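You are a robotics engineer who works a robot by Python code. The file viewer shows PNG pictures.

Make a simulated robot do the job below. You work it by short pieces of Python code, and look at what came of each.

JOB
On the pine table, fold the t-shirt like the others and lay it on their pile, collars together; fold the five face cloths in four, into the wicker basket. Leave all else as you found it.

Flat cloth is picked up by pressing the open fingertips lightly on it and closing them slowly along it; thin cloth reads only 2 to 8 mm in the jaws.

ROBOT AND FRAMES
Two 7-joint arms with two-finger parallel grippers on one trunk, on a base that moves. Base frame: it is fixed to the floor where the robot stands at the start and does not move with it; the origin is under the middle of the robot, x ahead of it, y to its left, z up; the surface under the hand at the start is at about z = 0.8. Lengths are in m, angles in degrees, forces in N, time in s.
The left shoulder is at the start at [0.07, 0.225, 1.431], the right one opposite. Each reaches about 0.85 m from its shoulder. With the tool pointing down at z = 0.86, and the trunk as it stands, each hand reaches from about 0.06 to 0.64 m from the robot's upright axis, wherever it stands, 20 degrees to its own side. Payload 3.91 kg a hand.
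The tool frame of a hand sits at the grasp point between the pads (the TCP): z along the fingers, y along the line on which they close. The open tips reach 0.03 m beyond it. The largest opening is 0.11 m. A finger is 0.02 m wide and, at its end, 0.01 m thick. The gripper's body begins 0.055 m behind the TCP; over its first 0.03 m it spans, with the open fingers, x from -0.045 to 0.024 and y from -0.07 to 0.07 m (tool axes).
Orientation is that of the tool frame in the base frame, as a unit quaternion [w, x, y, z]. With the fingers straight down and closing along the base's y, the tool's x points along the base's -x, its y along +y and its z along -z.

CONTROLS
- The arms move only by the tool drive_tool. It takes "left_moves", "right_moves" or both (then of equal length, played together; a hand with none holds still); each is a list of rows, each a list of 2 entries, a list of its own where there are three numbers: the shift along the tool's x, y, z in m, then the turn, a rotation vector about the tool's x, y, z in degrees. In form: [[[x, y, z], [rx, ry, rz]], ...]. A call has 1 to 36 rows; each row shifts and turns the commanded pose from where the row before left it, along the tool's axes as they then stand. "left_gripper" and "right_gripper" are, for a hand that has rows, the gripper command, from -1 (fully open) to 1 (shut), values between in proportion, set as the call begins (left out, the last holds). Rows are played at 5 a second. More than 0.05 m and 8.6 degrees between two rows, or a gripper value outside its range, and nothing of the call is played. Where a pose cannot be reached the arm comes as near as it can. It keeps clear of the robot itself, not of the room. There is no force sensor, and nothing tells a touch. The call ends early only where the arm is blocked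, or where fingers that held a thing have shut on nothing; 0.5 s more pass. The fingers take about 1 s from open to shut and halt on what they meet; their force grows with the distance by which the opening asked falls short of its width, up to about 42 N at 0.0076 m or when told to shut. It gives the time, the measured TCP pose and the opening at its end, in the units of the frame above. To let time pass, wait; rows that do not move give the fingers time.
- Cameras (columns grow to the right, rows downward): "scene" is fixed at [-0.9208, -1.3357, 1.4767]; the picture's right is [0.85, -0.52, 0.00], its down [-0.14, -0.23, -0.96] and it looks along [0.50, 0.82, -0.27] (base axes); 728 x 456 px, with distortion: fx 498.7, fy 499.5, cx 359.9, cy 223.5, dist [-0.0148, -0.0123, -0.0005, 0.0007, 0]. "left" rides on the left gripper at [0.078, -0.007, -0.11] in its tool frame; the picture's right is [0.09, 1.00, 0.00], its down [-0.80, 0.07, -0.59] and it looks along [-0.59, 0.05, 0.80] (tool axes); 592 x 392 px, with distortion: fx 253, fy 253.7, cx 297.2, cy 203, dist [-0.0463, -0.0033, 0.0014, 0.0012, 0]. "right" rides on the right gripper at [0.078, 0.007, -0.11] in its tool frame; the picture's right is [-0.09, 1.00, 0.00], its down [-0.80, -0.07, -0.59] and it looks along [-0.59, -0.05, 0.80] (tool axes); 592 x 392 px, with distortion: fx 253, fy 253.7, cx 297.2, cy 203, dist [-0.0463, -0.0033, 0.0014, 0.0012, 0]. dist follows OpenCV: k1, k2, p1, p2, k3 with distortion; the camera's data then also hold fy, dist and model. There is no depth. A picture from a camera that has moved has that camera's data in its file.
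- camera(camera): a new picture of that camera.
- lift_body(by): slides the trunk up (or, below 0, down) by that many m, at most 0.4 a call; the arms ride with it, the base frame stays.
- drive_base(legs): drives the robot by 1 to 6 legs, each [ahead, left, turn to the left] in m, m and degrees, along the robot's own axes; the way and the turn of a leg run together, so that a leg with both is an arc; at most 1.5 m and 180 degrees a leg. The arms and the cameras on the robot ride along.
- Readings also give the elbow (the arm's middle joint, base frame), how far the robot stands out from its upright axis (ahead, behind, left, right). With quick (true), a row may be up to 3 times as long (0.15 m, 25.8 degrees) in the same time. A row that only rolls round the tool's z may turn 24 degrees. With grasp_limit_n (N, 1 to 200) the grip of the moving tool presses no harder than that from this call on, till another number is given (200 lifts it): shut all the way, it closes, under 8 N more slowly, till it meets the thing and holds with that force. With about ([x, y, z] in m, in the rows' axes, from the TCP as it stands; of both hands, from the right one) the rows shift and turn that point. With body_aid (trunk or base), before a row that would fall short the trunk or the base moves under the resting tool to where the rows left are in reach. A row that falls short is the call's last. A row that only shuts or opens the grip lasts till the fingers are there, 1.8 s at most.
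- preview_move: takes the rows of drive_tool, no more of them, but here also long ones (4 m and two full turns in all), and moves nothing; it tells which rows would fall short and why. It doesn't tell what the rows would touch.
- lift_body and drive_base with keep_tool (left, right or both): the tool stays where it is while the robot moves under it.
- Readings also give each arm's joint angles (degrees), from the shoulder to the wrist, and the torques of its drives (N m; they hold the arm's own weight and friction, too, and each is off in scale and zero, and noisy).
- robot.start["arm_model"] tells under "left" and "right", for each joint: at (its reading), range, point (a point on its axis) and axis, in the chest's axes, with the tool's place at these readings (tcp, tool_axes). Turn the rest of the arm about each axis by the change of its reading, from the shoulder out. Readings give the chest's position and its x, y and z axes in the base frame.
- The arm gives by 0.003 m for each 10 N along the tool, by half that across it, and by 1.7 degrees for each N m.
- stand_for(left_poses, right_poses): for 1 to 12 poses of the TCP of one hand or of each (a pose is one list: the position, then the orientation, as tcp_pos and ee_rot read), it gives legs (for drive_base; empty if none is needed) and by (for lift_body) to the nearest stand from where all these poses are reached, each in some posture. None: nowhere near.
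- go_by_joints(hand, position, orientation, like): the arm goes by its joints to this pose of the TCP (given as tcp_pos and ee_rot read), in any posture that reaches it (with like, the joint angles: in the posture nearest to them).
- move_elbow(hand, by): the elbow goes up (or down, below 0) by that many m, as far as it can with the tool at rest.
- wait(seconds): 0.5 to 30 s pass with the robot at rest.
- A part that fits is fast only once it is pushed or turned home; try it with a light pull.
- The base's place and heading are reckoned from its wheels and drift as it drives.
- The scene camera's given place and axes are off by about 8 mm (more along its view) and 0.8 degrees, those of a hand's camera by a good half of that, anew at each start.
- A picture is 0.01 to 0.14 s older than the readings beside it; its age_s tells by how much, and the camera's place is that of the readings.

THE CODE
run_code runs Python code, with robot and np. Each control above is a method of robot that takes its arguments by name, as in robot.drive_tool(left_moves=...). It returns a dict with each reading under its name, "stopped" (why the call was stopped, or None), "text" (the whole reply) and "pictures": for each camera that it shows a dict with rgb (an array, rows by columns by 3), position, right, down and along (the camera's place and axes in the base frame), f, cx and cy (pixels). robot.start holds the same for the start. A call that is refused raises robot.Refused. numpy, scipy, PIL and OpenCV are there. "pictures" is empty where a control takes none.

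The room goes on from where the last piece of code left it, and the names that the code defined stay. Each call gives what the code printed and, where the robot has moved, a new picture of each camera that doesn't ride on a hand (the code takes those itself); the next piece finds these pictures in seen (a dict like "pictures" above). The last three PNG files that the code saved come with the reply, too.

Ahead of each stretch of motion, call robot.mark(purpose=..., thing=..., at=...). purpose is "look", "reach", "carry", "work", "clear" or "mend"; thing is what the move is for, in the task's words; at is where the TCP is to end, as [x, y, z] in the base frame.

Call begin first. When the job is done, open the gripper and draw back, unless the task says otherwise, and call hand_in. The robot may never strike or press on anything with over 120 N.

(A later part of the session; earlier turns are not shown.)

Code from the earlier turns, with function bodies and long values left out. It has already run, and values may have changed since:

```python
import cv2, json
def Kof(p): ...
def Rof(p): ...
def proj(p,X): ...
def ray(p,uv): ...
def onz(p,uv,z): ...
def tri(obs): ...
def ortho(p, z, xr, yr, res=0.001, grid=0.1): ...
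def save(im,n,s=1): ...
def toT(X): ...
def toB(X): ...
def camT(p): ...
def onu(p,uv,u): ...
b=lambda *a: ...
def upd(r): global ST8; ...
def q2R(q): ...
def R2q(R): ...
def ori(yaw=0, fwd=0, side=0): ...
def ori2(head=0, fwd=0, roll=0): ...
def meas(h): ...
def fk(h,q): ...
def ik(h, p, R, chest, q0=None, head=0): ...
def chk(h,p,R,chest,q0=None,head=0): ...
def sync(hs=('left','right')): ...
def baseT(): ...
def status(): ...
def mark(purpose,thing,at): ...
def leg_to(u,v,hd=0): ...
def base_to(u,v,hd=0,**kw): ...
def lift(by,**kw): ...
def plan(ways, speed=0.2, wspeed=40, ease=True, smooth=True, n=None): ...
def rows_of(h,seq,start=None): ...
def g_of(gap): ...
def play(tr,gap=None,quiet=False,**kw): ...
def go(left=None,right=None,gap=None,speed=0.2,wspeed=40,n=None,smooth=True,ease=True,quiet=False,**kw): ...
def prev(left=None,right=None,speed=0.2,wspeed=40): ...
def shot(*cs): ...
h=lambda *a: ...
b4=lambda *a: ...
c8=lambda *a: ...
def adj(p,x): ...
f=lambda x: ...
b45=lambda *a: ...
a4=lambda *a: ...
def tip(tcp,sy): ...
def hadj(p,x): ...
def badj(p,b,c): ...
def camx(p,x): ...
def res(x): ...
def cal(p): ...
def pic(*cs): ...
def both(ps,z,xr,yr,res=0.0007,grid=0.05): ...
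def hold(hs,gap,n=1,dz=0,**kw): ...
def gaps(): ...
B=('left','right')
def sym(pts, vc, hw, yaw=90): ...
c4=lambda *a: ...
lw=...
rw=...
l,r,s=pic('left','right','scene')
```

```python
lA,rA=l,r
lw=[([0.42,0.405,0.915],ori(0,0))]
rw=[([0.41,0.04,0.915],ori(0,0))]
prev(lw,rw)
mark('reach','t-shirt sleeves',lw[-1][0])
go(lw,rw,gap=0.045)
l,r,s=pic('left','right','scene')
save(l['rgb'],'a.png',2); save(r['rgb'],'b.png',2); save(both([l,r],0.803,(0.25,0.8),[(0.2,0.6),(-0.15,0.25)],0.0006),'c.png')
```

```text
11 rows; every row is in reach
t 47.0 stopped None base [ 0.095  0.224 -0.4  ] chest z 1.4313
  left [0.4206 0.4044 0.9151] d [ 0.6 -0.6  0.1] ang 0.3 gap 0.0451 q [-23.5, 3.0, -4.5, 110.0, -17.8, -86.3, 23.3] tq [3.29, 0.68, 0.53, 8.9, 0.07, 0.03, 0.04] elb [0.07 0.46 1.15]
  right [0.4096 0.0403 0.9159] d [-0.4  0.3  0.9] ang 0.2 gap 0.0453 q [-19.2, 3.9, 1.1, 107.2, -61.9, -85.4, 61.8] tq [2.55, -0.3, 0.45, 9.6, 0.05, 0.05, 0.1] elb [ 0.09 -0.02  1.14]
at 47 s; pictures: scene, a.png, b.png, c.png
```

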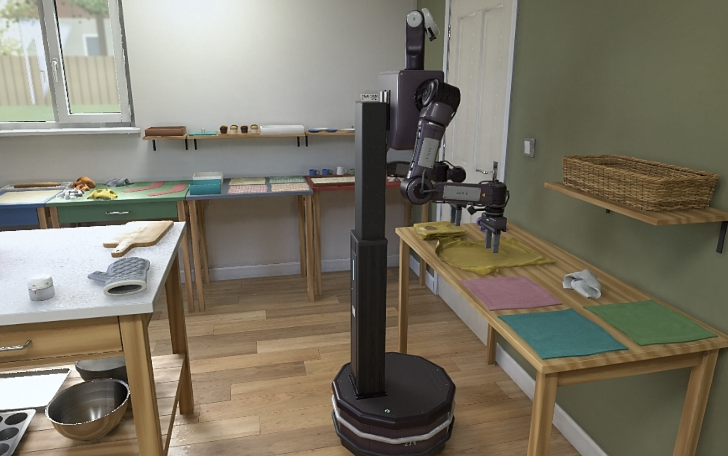

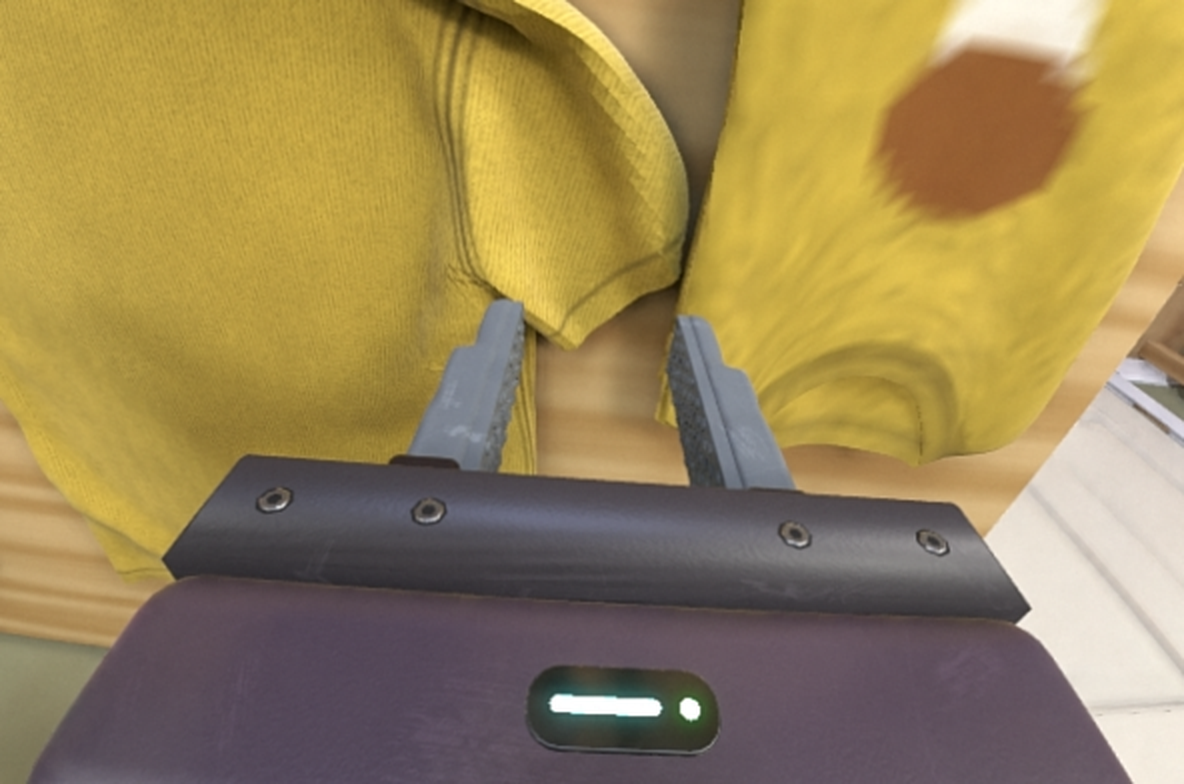

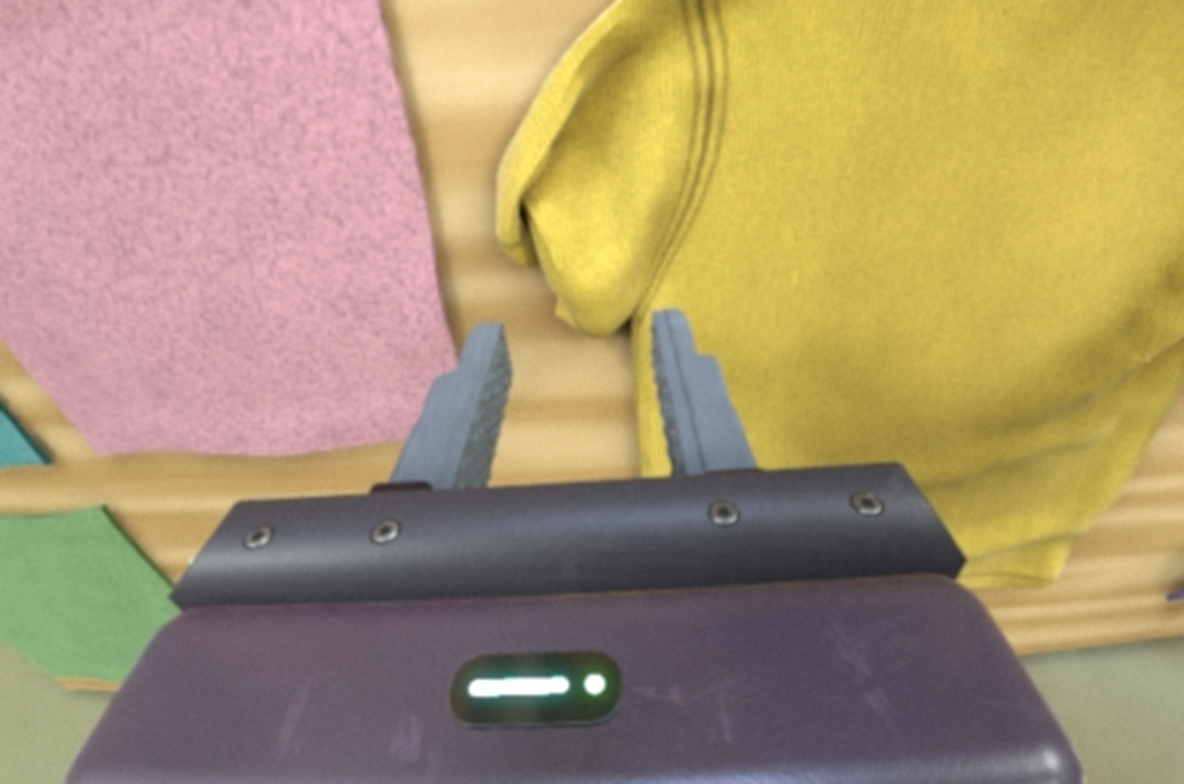

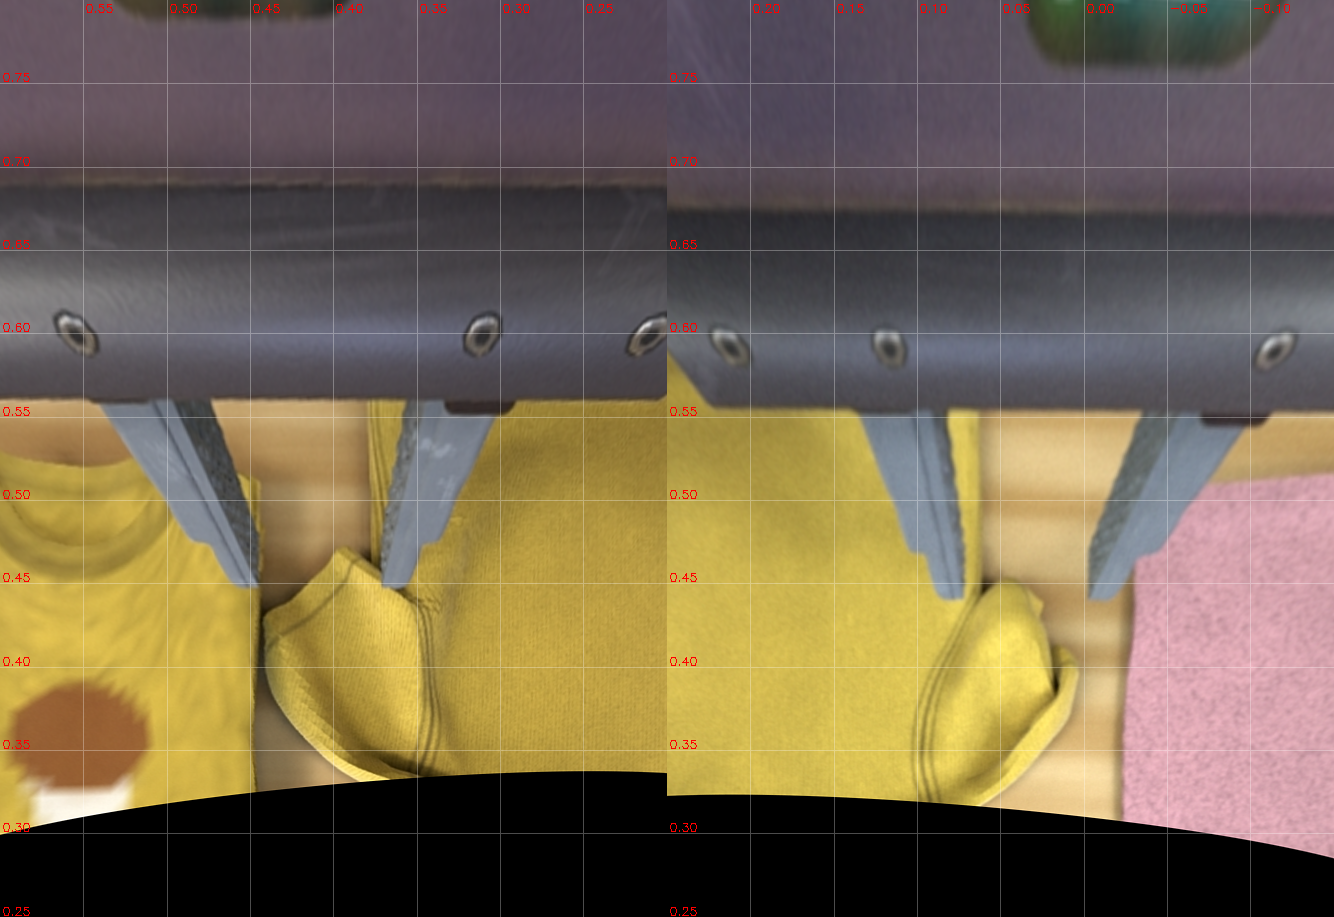

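```python
def pinch(hs,g0,steps=None):
    for g in (steps or [g0*0.68,0.015,0.0]): hold(hs,g)
    print('gaps',gaps())
mark('reach','t-shirt sleeve',[0.428,0.404,0.831])
go(left=[([0.428,0.404,0.865],ori(-30,0)),([0.428,0.404,0.8305],None)],speed=0.1)
l=pic('left'); a=l['rgb'][60:260,150:450]
pinch(['left'],0.045)
status()
l=pic('left'); save(np.hstack([a,l['rgb'][60:260,150:450]]),'a.png',2.5)
```

```text
t 48.9 stopped None base [ 0.095  0.224 -0.4  ] chest z 1.4308
  left [0.4277 0.403  0.8359] d [-0.3 -1.   5.4] ang 0.7 gap 0.0449 q [-15.6, 12.6, -12.3, 92.6, -27.1, -72.6, 11.5] tq [3.11, 1.57, 2.2, 4.55, 0.05, 0.65, -0.2] elb [0.11 0.51 1.14]
  right [0.4091 0.0395 0.9155] d [-0.9 -0.5  0.5] ang 0.2 gap 0.0453 q [-19.0, 3.7, 1.2, 107.0, -62.0, -85.5, 61.7] tq [3.07, -0.32, 0.42, 9.11, 0.0, 0.05, 0.01] elb [ 0.09 -0.02  1.14]
gaps (0.0055, 0.0453)
t 56.5 stopped None base [ 0.095  0.224 -0.4  ] chest z 1.4307
  left [0.4279 0.4038 0.8326] d [-0.1 -0.2  2.1] ang 0.3 gap 0.0055 q [-15.7, 11.8, -11.1, 92.0, -28.1, -72.2, 11.0] tq [3.82, 1.69, 1.75, 6.12, 0.12, 0.08, 0.02] elb [0.11 0.5  1.14]
  right [0.4098 0.0401 0.9157] d [-0.2  0.1  0.7] ang 0.2 gap 0.0453 q [-19.1, 3.7, 1.2, 107.2, -62.0, -85.5, 61.7] tq [2.55, 0.07, 0.42, 9.31, 0.0, 0.02, 0.01] elb [ 0.09 -0.02  1.14]
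at 57 s; pictures: scene, a.png
```

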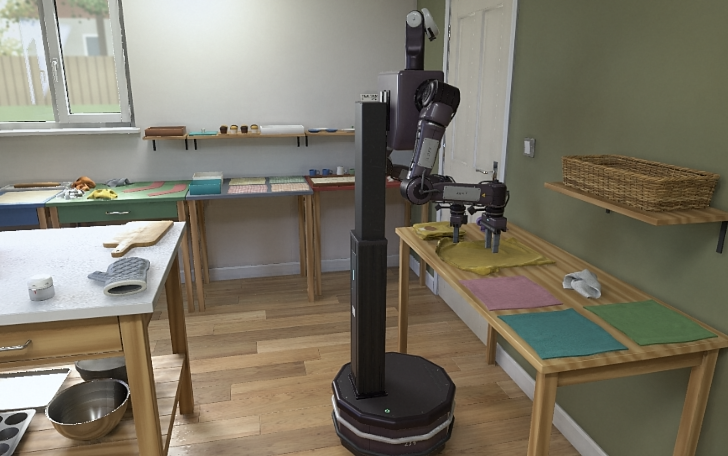

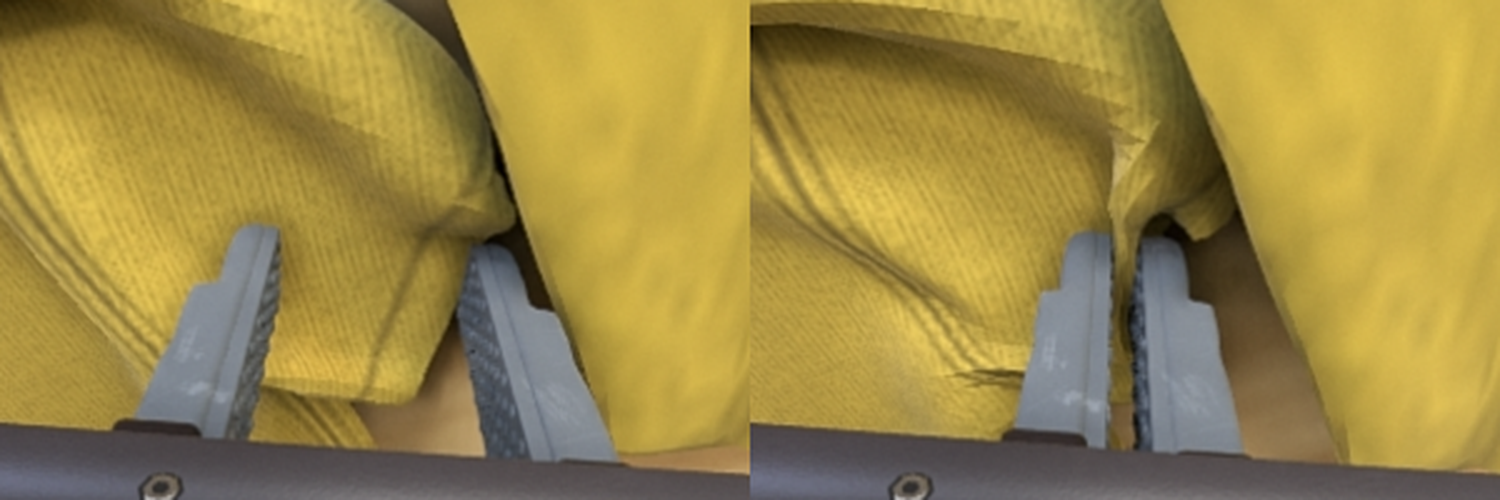

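```python
lw=[([0.425,0.395,0.868],ori(-25,0)),([0.42,0.35,0.905],ori(-8,0)),([0.415,0.28,0.898],ori(10,0,5)),([0.412,0.232,0.86],ori(20,0,12))]
prev(lw)
mark('work','t-shirt sleeve',lw[-1][0])
go(left=lw,speed=0.1,wspeed=30)
l,r,s=pic('left','right','scene')
save(l['rgb'],'a.png',2); save(r['rgb'],'b.png',2); save(s['rgb'][205:290,390:570],'c.png',8)
```

```text
9 rows; every row is in reach
t 59.3 stopped None base [ 0.095  0.224 -0.4  ] chest z 1.4307
  left [0.4117 0.231  0.8617] d [-0.3 -1.   1.7] ang 0.3 gap 0.0031 q [2.7, 7.9, -55.4, 84.4, 7.7, -88.9, 67.5] tq [6.25, -4.38, 2.02, 8.3, 0.2, -0.05, 0.02] elb [0.2  0.47 1.13]
  right [0.41   0.0394 0.9156] d [ 0.  -0.6  0.6] ang 0.2 gap 0.0453 q [-19.3, 3.7, 1.2, 107.3, -62.0, -85.5, 61.8] tq [2.24, 0.2, 0.59, 9.32, -0.04, 0.06, 0.03] elb [ 0.09 -0.02  1.14]
at 59 s; pictures: scene, a.png, b.png, c.png
```

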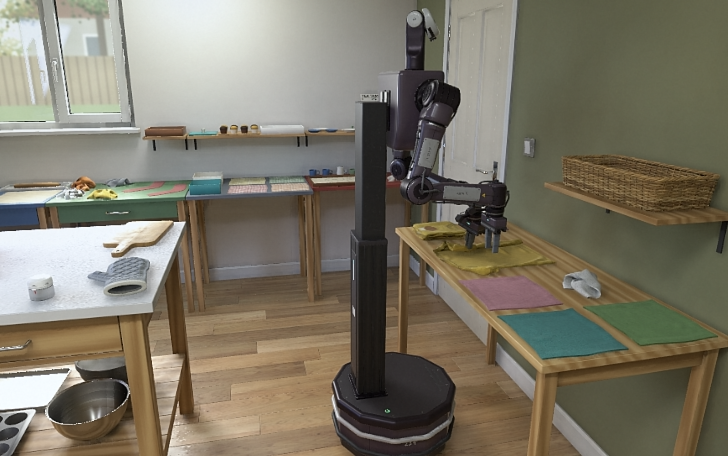

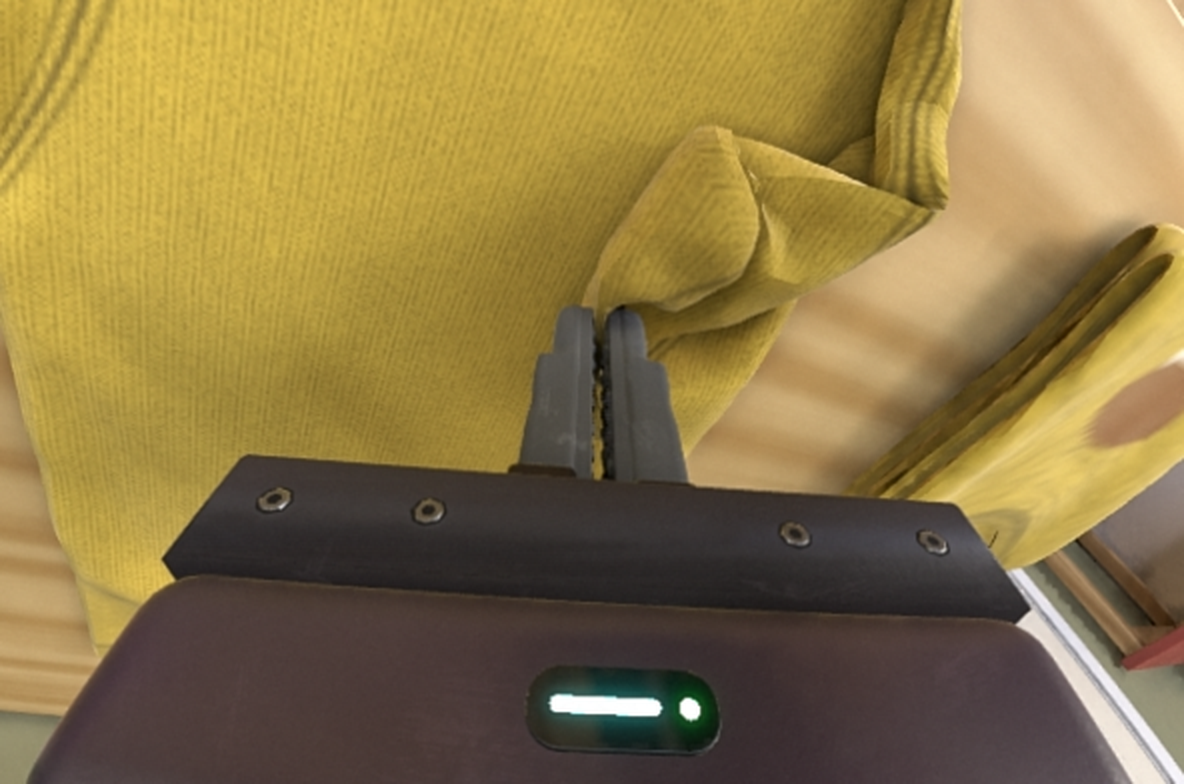

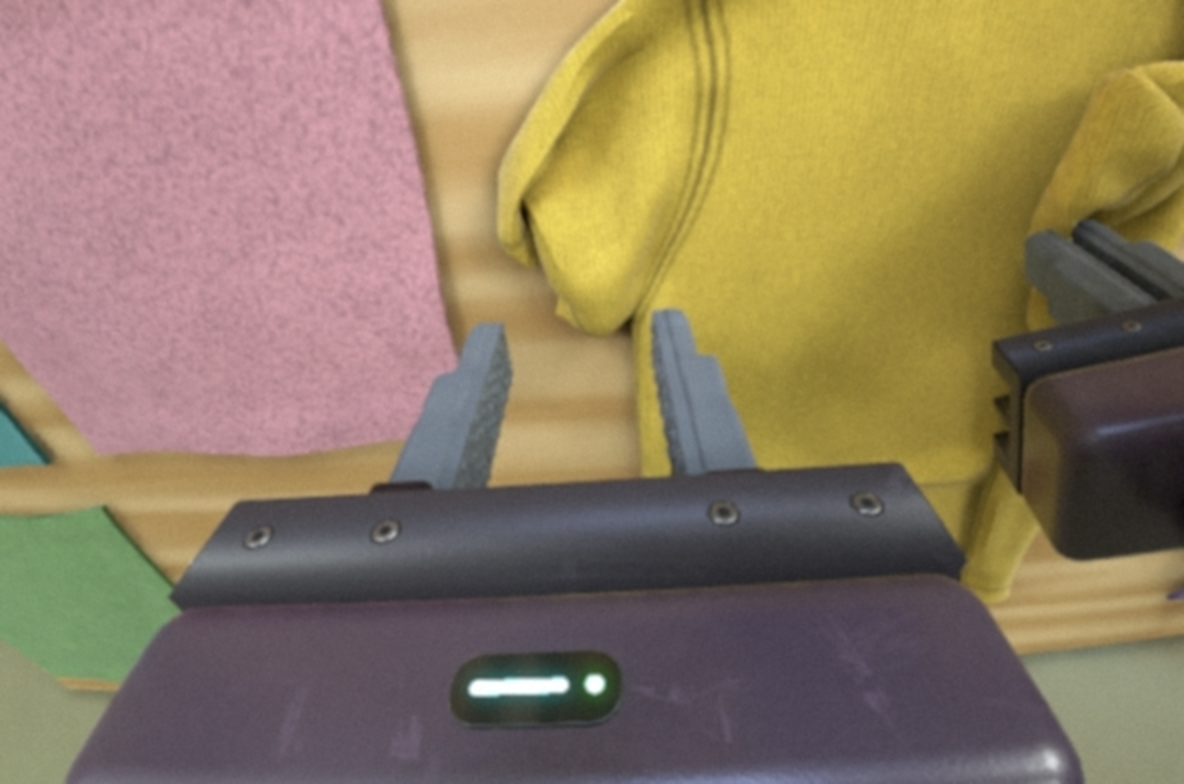

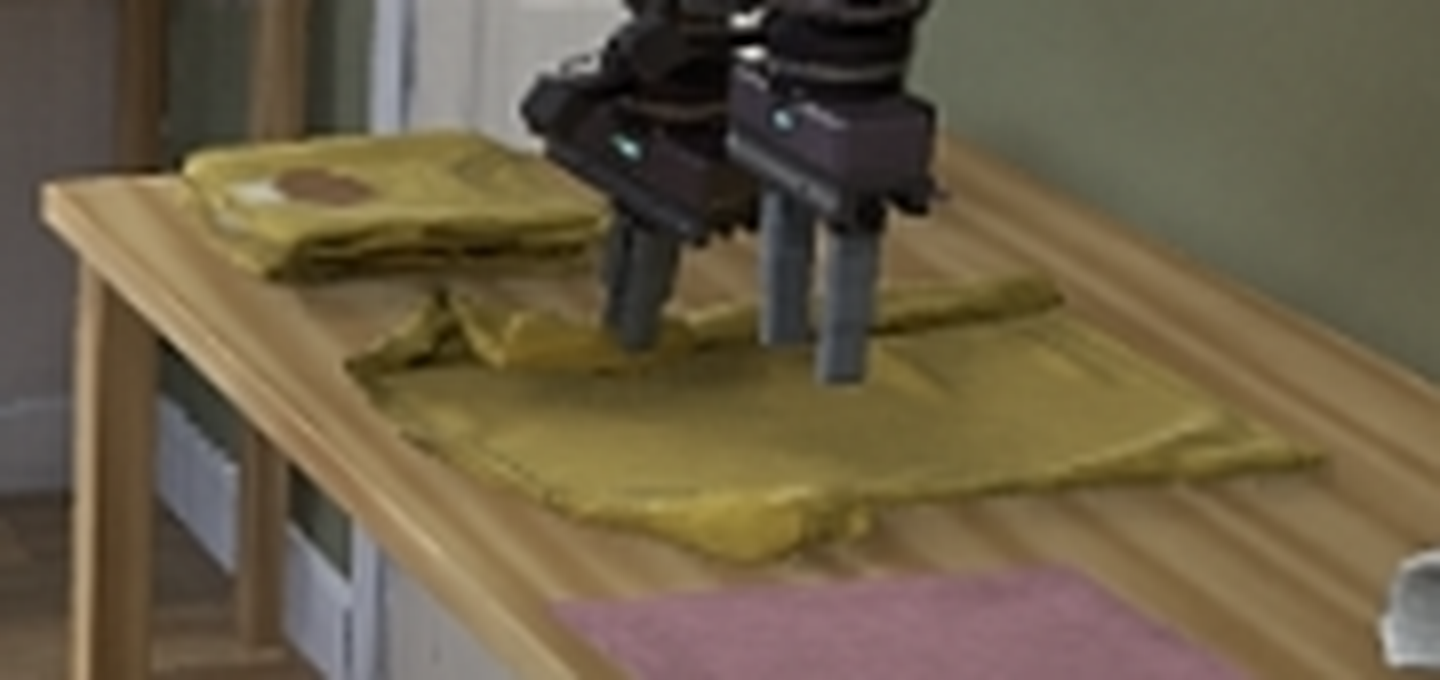

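```python
save(np.hstack([ortho(l,0.812,(0.25,0.8),(0.0,0.5),0.0007,0.05),ortho(r,0.812,(0.25,0.8),(0.0,0.5),0.0007,0.05)]),'a.png')
print(tri([(l,h(712,127)),(r,h(1118,70))]))
print(tri([(l,h(940,208)),(s,c8(443,290))]))
print(tri([(r,h(1005,598)),(s,c8(1030,272))]))
print(onz(l,h([795,305],[750,375],[690,445]),0.81))
print(onz(r,h([1005,598],[1035,520],[965,570],[995,465]),0.812))
```

```text
(array([0.3457, 0.2391, 0.8285]), [array([ 0.2, -0.3]), array([-0. ,  0.2])])
(array([0.3356, 0.3018, 0.8454]), [array([-2.2,  0.4]), array([-0.2, -0.1])])
(array([0.6994, 0.341 , 0.8157]), [array([0.1, 0.2]), array([-0. ,  0.1])])
[[0.3847 0.3138 0.81  ]
 [0.4187 0.3173 0.81  ]
 [0.4621 0.3143 0.81  ]]
[[0.7051 0.3456 0.812 ]
 [0.6111 0.3282 0.812 ]
 [0.6624 0.2976 0.812 ]
 [0.5554 0.2782 0.812 ]]
at 59 s; pictures: a.png
```

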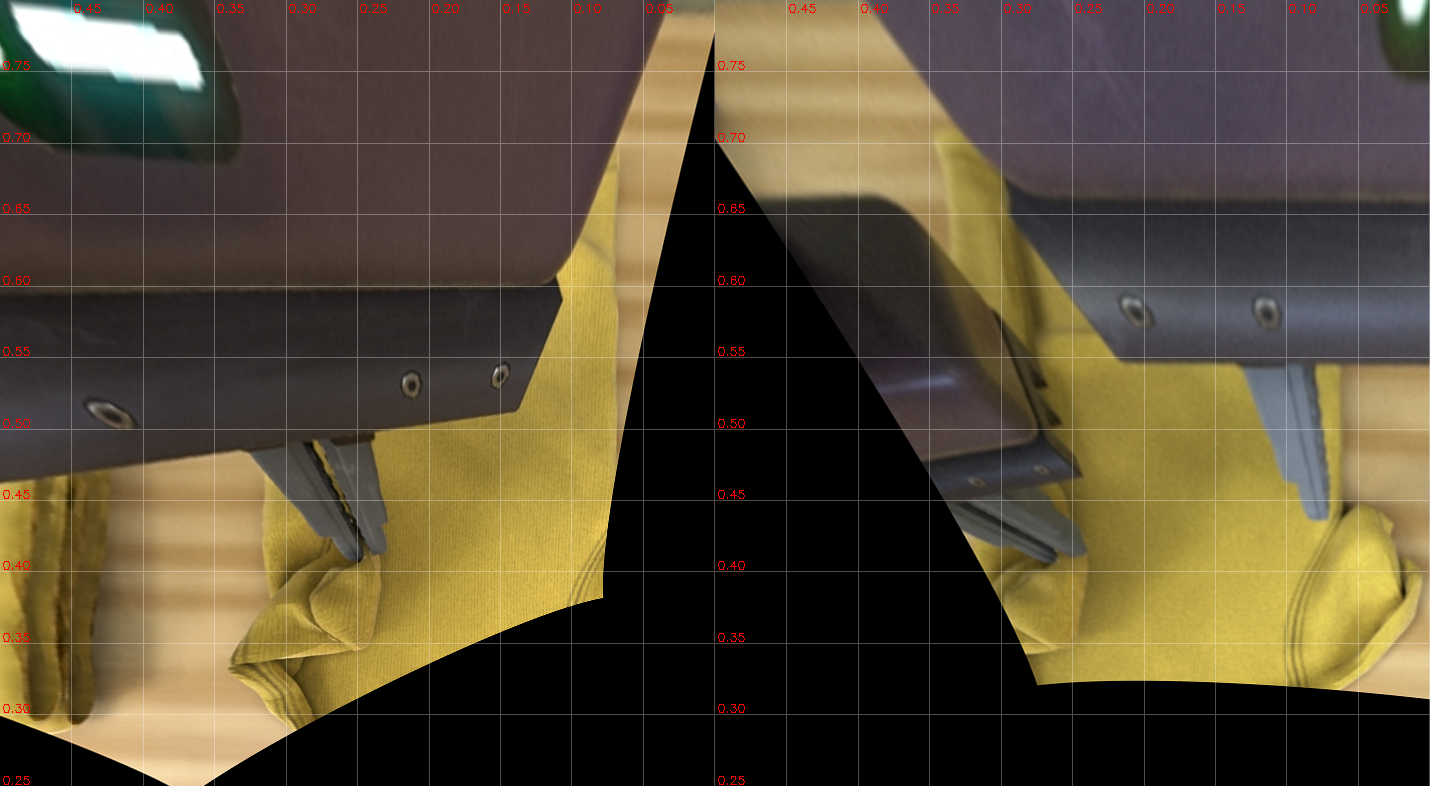

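```python
go(left=[([0.395,0.226,0.85],ori(20,0,12))],speed=0.06)
mark('clear','t-shirt sleeve',[0.39,0.30,0.95])
hold(['left'],0.035)
go(left=[([0.392,0.215,0.885],ori(16,0,10)),([0.38,0.29,0.96],ori(0,0,0))],speed=0.12)
l,r,s=pic('left','right','scene')
save(l['rgb'],'a.png',2); save(np.hstack([ortho(l,0.812,(0.25,0.8),(0.0,0.5),0.0007,0.05),ortho(r,0.812,(0.25,0.8),(-0.1,0.4),0.0007,0.05)]),'b.png'); save(s['rgb'][205:290,390:570],'c.png',8)
```

```text
t 60.2 stopped None base [ 0.095  0.224 -0.4  ] chest z 1.4307
  left [0.3943 0.225  0.851 ] d [-0.7 -1.   1. ] ang 0.4 gap 0.0031 q [2.1, 8.0, -58.0, 83.3, 8.8, -87.4, 69.0] tq [5.75, -4.46, 1.95, 8.0, 0.24, -0.07, 0.03] elb [0.19 0.47 1.13]
  right [0.4098 0.0397 0.9157] d [-0.2 -0.3  0.7] ang 0.2 gap 0.0453 q [-19.2, 3.7, 1.2, 107.3, -62.0, -85.5, 61.7] tq [3.01, -0.37, 0.47, 8.86, 0.03, 0.03, 0.0] elb [ 0.09 -0.02  1.14]
t 63.5 stopped None base [ 0.095  0.224 -0.4  ] chest z 1.4307
  left [0.38   0.2893 0.9614] d [ 0.  -0.7  1.4] ang 0.3 gap 0.035 q [-19.4, 13.0, -33.3, 117.1, -2.5, -93.9, 38.1] tq [3.46, -0.79, 0.26, 8.45, 0.12, -0.07, 0.04] elb [0.09 0.5  1.15]
  right [0.4102 0.0399 0.9155] d [ 0.2 -0.1  0.5] ang 0.2 gap 0.0453 q [-19.1, 3.6, 1.2, 107.1, -62.0, -85.5, 61.7] tq [2.99, -0.42, 0.33, 8.94, 0.03, 0.07, 0.04] elb [ 0.09 -0.02  1.14]
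at 63 s; pictures: scene, a.png, b.png, c.png
```

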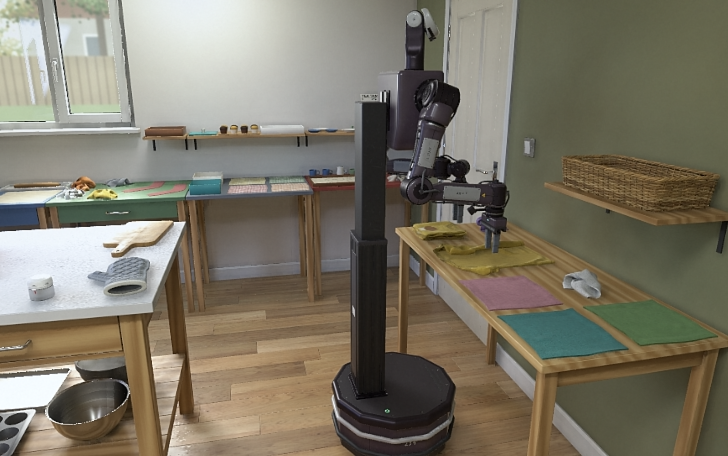

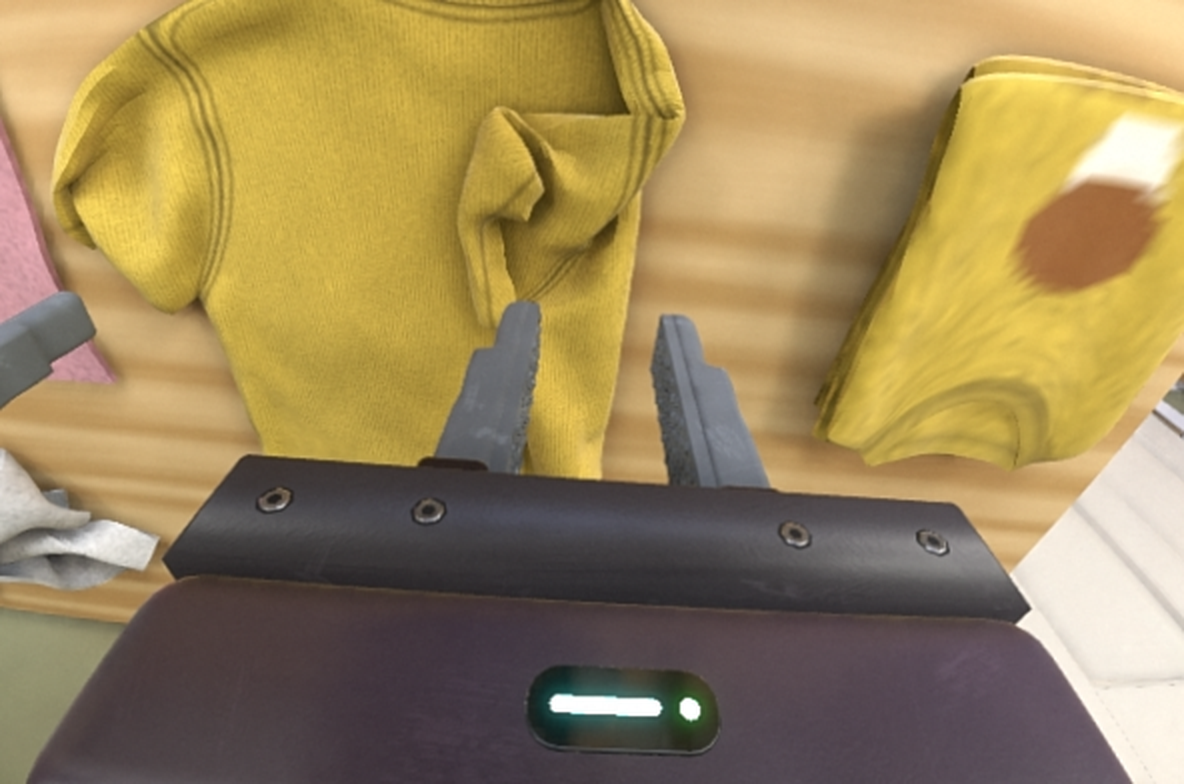

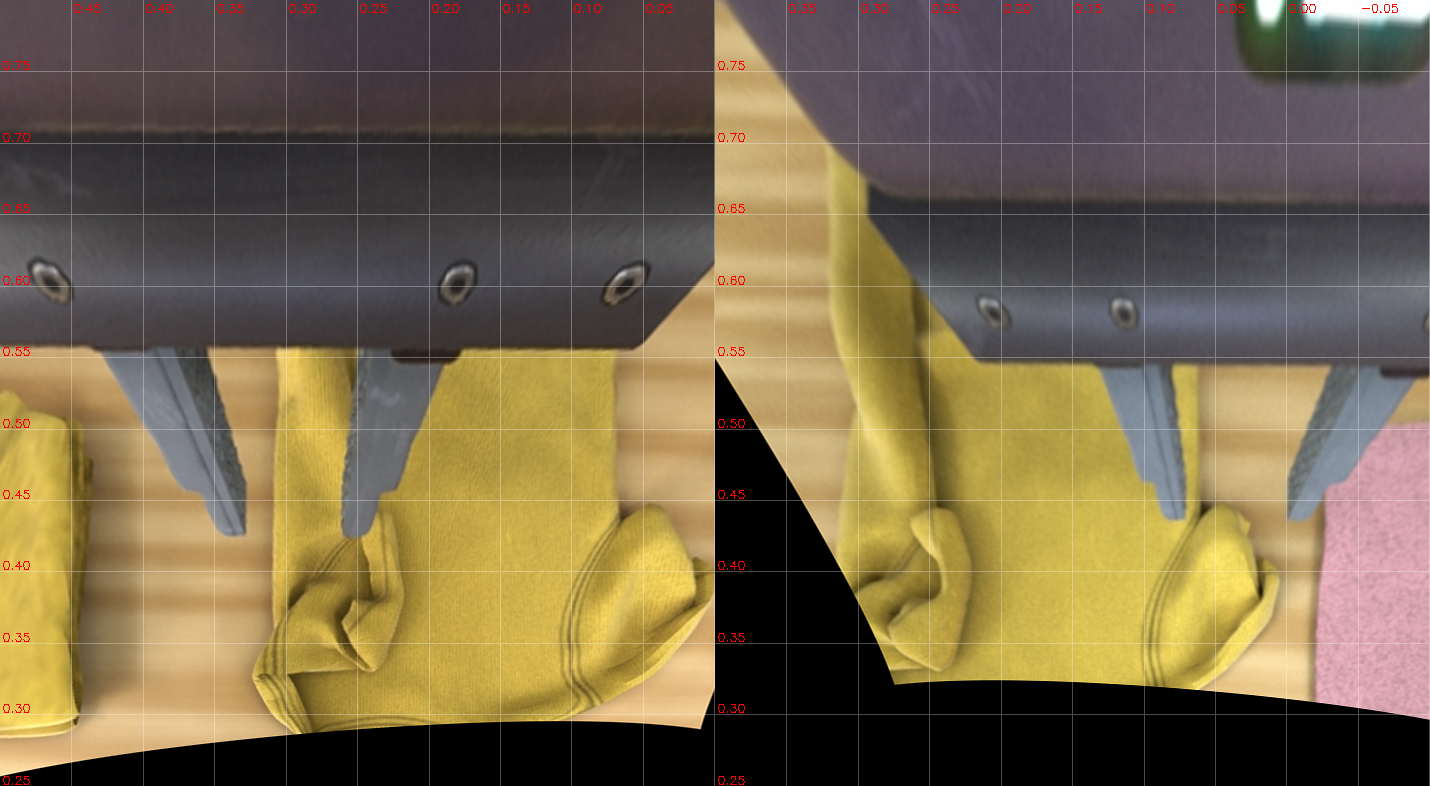

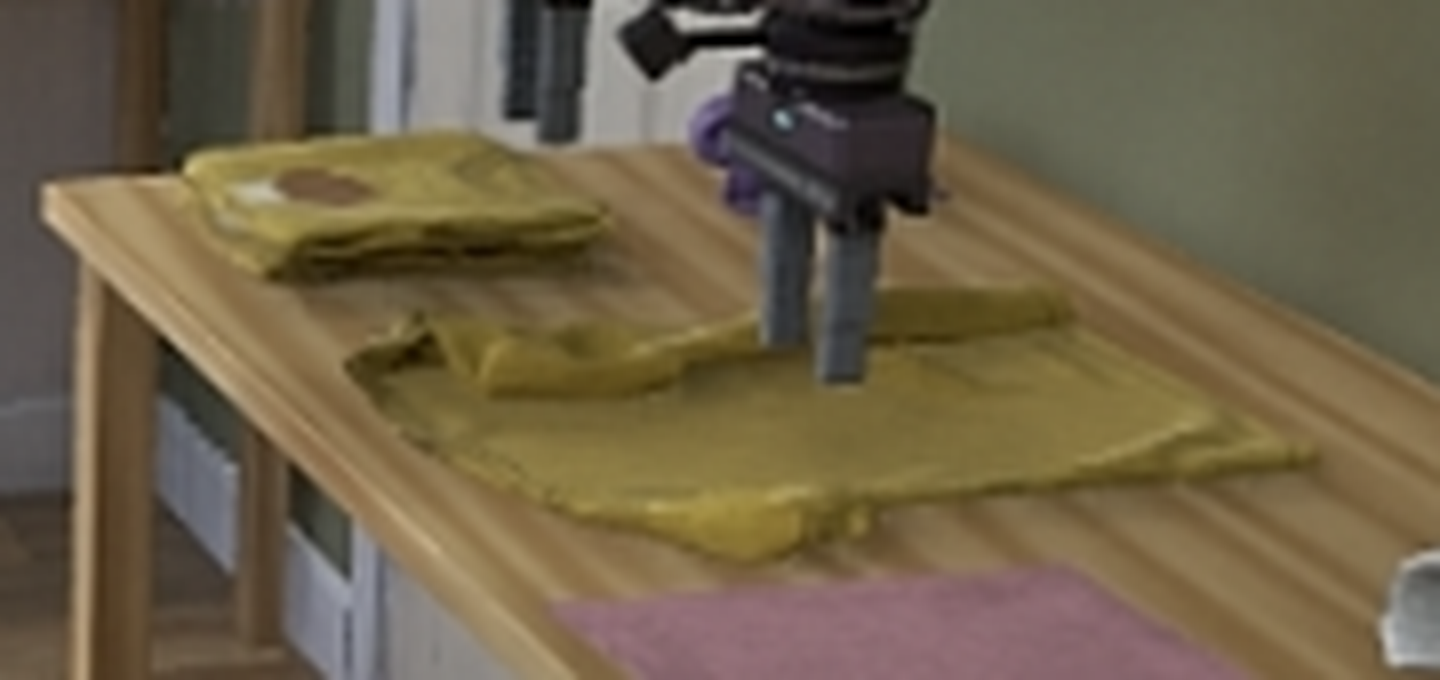

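```python
def crop(p,x0,y0,x1,y1,s,step=20):
    im=cv2.resize(p['rgb'][y0:y1,x0:x1],None,fx=s,fy=s,interpolation=cv2.INTER_CUBIC)
    for x in range(int(np.ceil(x0/step))*step,x1,step):
        c=int((x-x0+0.5)*s); cv2.line(im,(c,0),(c,8),(255,0,0),1); cv2.putText(im,str(x),(c+2,20),0,0.4,(255,0,0),1)
    for y in range(int(np.ceil(y0/step))*step,y1,step):
        c=int((y-y0+0.5)*s); cv2.line(im,(0,c),(8,c),(255,0,0),1); cv2.putText(im,str(y),(10,c+4),0,0.4,(255,0,0),1)
    return im
save(np.hstack([crop(l,210,0,360,180,4),crop(r,442,0,592,180,4)]),'a.png')
save(np.hstack([crop(l,0,0,150,180,4),crop(r,230,0,380,180,4)]),'b.png')
```

```text
at 63 s; pictures: a.png, b.png
```

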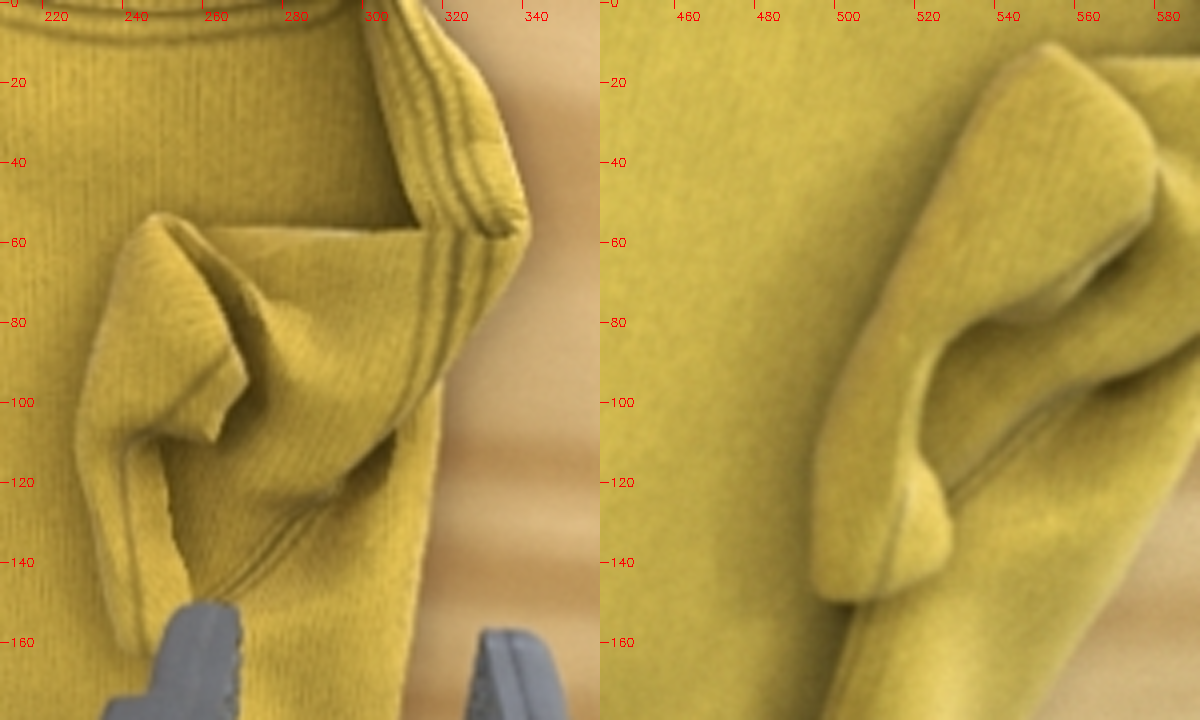

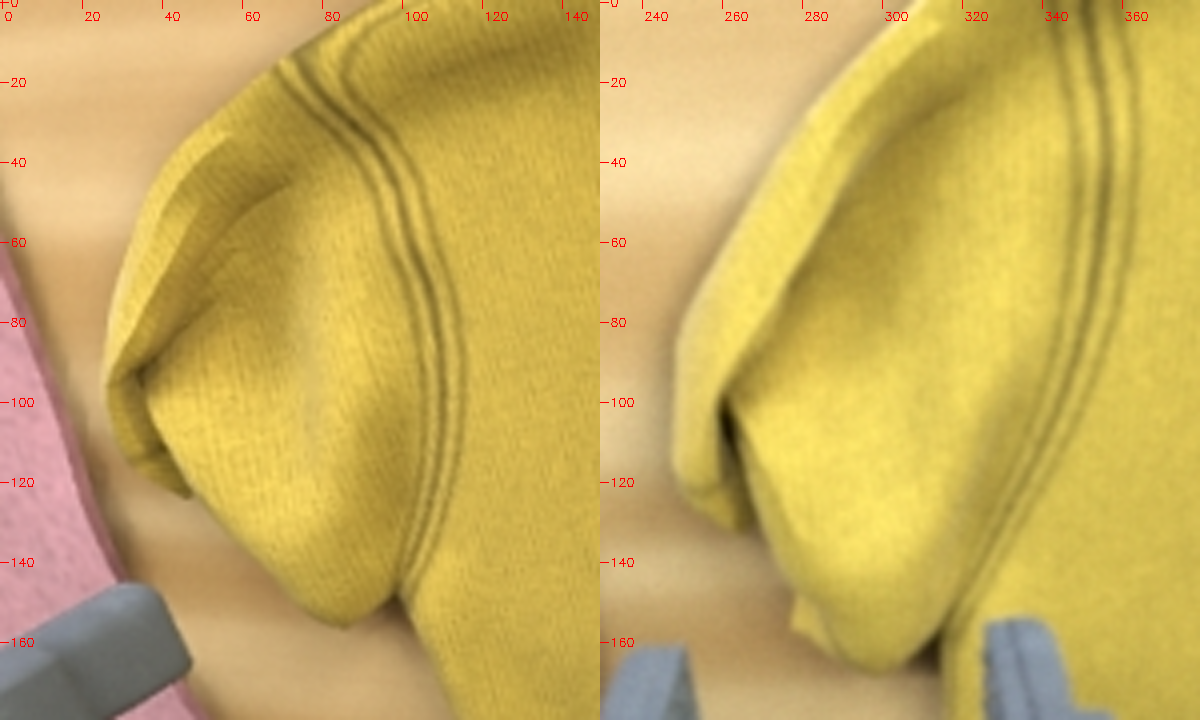

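```python
print('L near peak',tri([(l,(249,53)),(r,(554,10))]))
print('L tip',tri([(l,(271,94)),(r,(579,53))]))
print('L tip2',tri([(l,(263,109)),(r,(564,68))]))
print('L cuff mid',tri([(l,(243,110)),(r,(524,87))]))
print('L cuff low',tri([(l,(244,162)),(r,(511,149))]))
print('R tip',tri([(l,(46,123)),(r,(265,131))]))
print('R crease',tri([(l,(35,94)),(r,(261,99))]))
print('R bulge',tri([(l,(85,156)),(r,(299,167))]))
print('R armpit',tri([(l,(100,148)),(r,(315,158))]))
print('R edge',tri([(l,(27,90)),(r,(249,86))]))
```

```text
L near peak (array([0.3301, 0.2402, 0.8158]), [array([0. , 0.3]), array([ 0.1, -0.4])])
L tip (array([0.3591, 0.2618, 0.8287]), [array([-0. , -1.3]), array([-0.2,  1.6])])
L tip2 (array([0.3716, 0.2546, 0.8284]), [array([-0.1, -3.1]), array([-0.3,  3.8])])
L cuff mid (array([0.3826, 0.2338, 0.8179]), [array([0.1, 2.5]), array([ 0.3, -3. ])])
L cuff low (array([0.4339, 0.2348, 0.828 ]), [array([-0.1,  1.4]), array([ 0. , -1.7])])
R tip (array([0.4068, 0.0186, 0.8167]), [array([-0. , -0.2]), array([0. , 0.3])])
R crease (array([0.3781, 0.0196, 0.8165]), [array([0.5, 1.6]), array([-0.4, -2.1])])
R bulge (array([0.4468, 0.0451, 0.8123]), [array([ 0., -0.]), array([-0. ,  0.1])])
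R armpit (array([0.4405, 0.0612, 0.8053]), [array([0.1, 1.2]), array([-0.1, -1.4])])
R edge (array([0.3709, 0.0118, 0.8158]), [array([-0.6, -1.8]), array([0.6, 2.4])])
at 63 s; pictures: none, as the robot has not moved
```

```python
lw=[([0.385,0.285,0.885],ori(-90,0)),([0.385,0.279,0.850],None)]
rw=[([0.39,0.016,0.88],ori(0,0)),([0.388,0.014,0.865],None)]
prev(lw,rw)
mark('work','t-shirt sleeve',[0.38,0.175,0.84])
go(lw,rw,gap={'left':0.042,'right':0.03},speed=0.12,quiet=True)
go(left=[([0.384,0.25,0.8455],None),([0.382,0.21,0.840],None),([0.38,0.178,0.838],None),([0.38,0.175,0.85],None),([0.37,0.25,0.92],None),([0.37,0.40,0.96],None)],speed=0.1)
l,r,s=pic('left','right','scene')
save(l['rgb'],'a.png',2); save(np.hstack([ortho(l,0.812,(0.25,0.8),(0.0,0.5),0.0007,0.05),ortho(r,0.812,(0.25,0.8),(-0.1,0.4),0.0007,0.05)]),'b.png'); save(s['rgb'][205:290,390:570],'c.png',8)
```

```text
13 rows; every row is in reach
t 71.0 stopped None base [ 0.095  0.224 -0.4  ] chest z 1.4307
  left [0.3697 0.399  0.9612] d [-0.3 -1.   1.2] ang 0.2 gap 0.042 q [-32.2, -2.2, 1.9, 123.0, -43.5, -91.1, -49.2] tq [1.9, 0.15, -0.18, 8.39, 0.13, -0.07, 0.05] elb [0.03 0.44 1.17]
  right [0.3877 0.0139 0.8654] d [-0.3 -0.1  0.4] ang 0.2 gap 0.0304 q [-21.3, 18.4, -7.5, 102.0, -49.8, -71.2, 62.0] tq [2.45, 3.1, 2.07, 8.5, -0.01, 0.08, 0.03] elb [ 0.08 -0.1   1.16]
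at 71 s; pictures: scene, a.png, b.png, c.png
```

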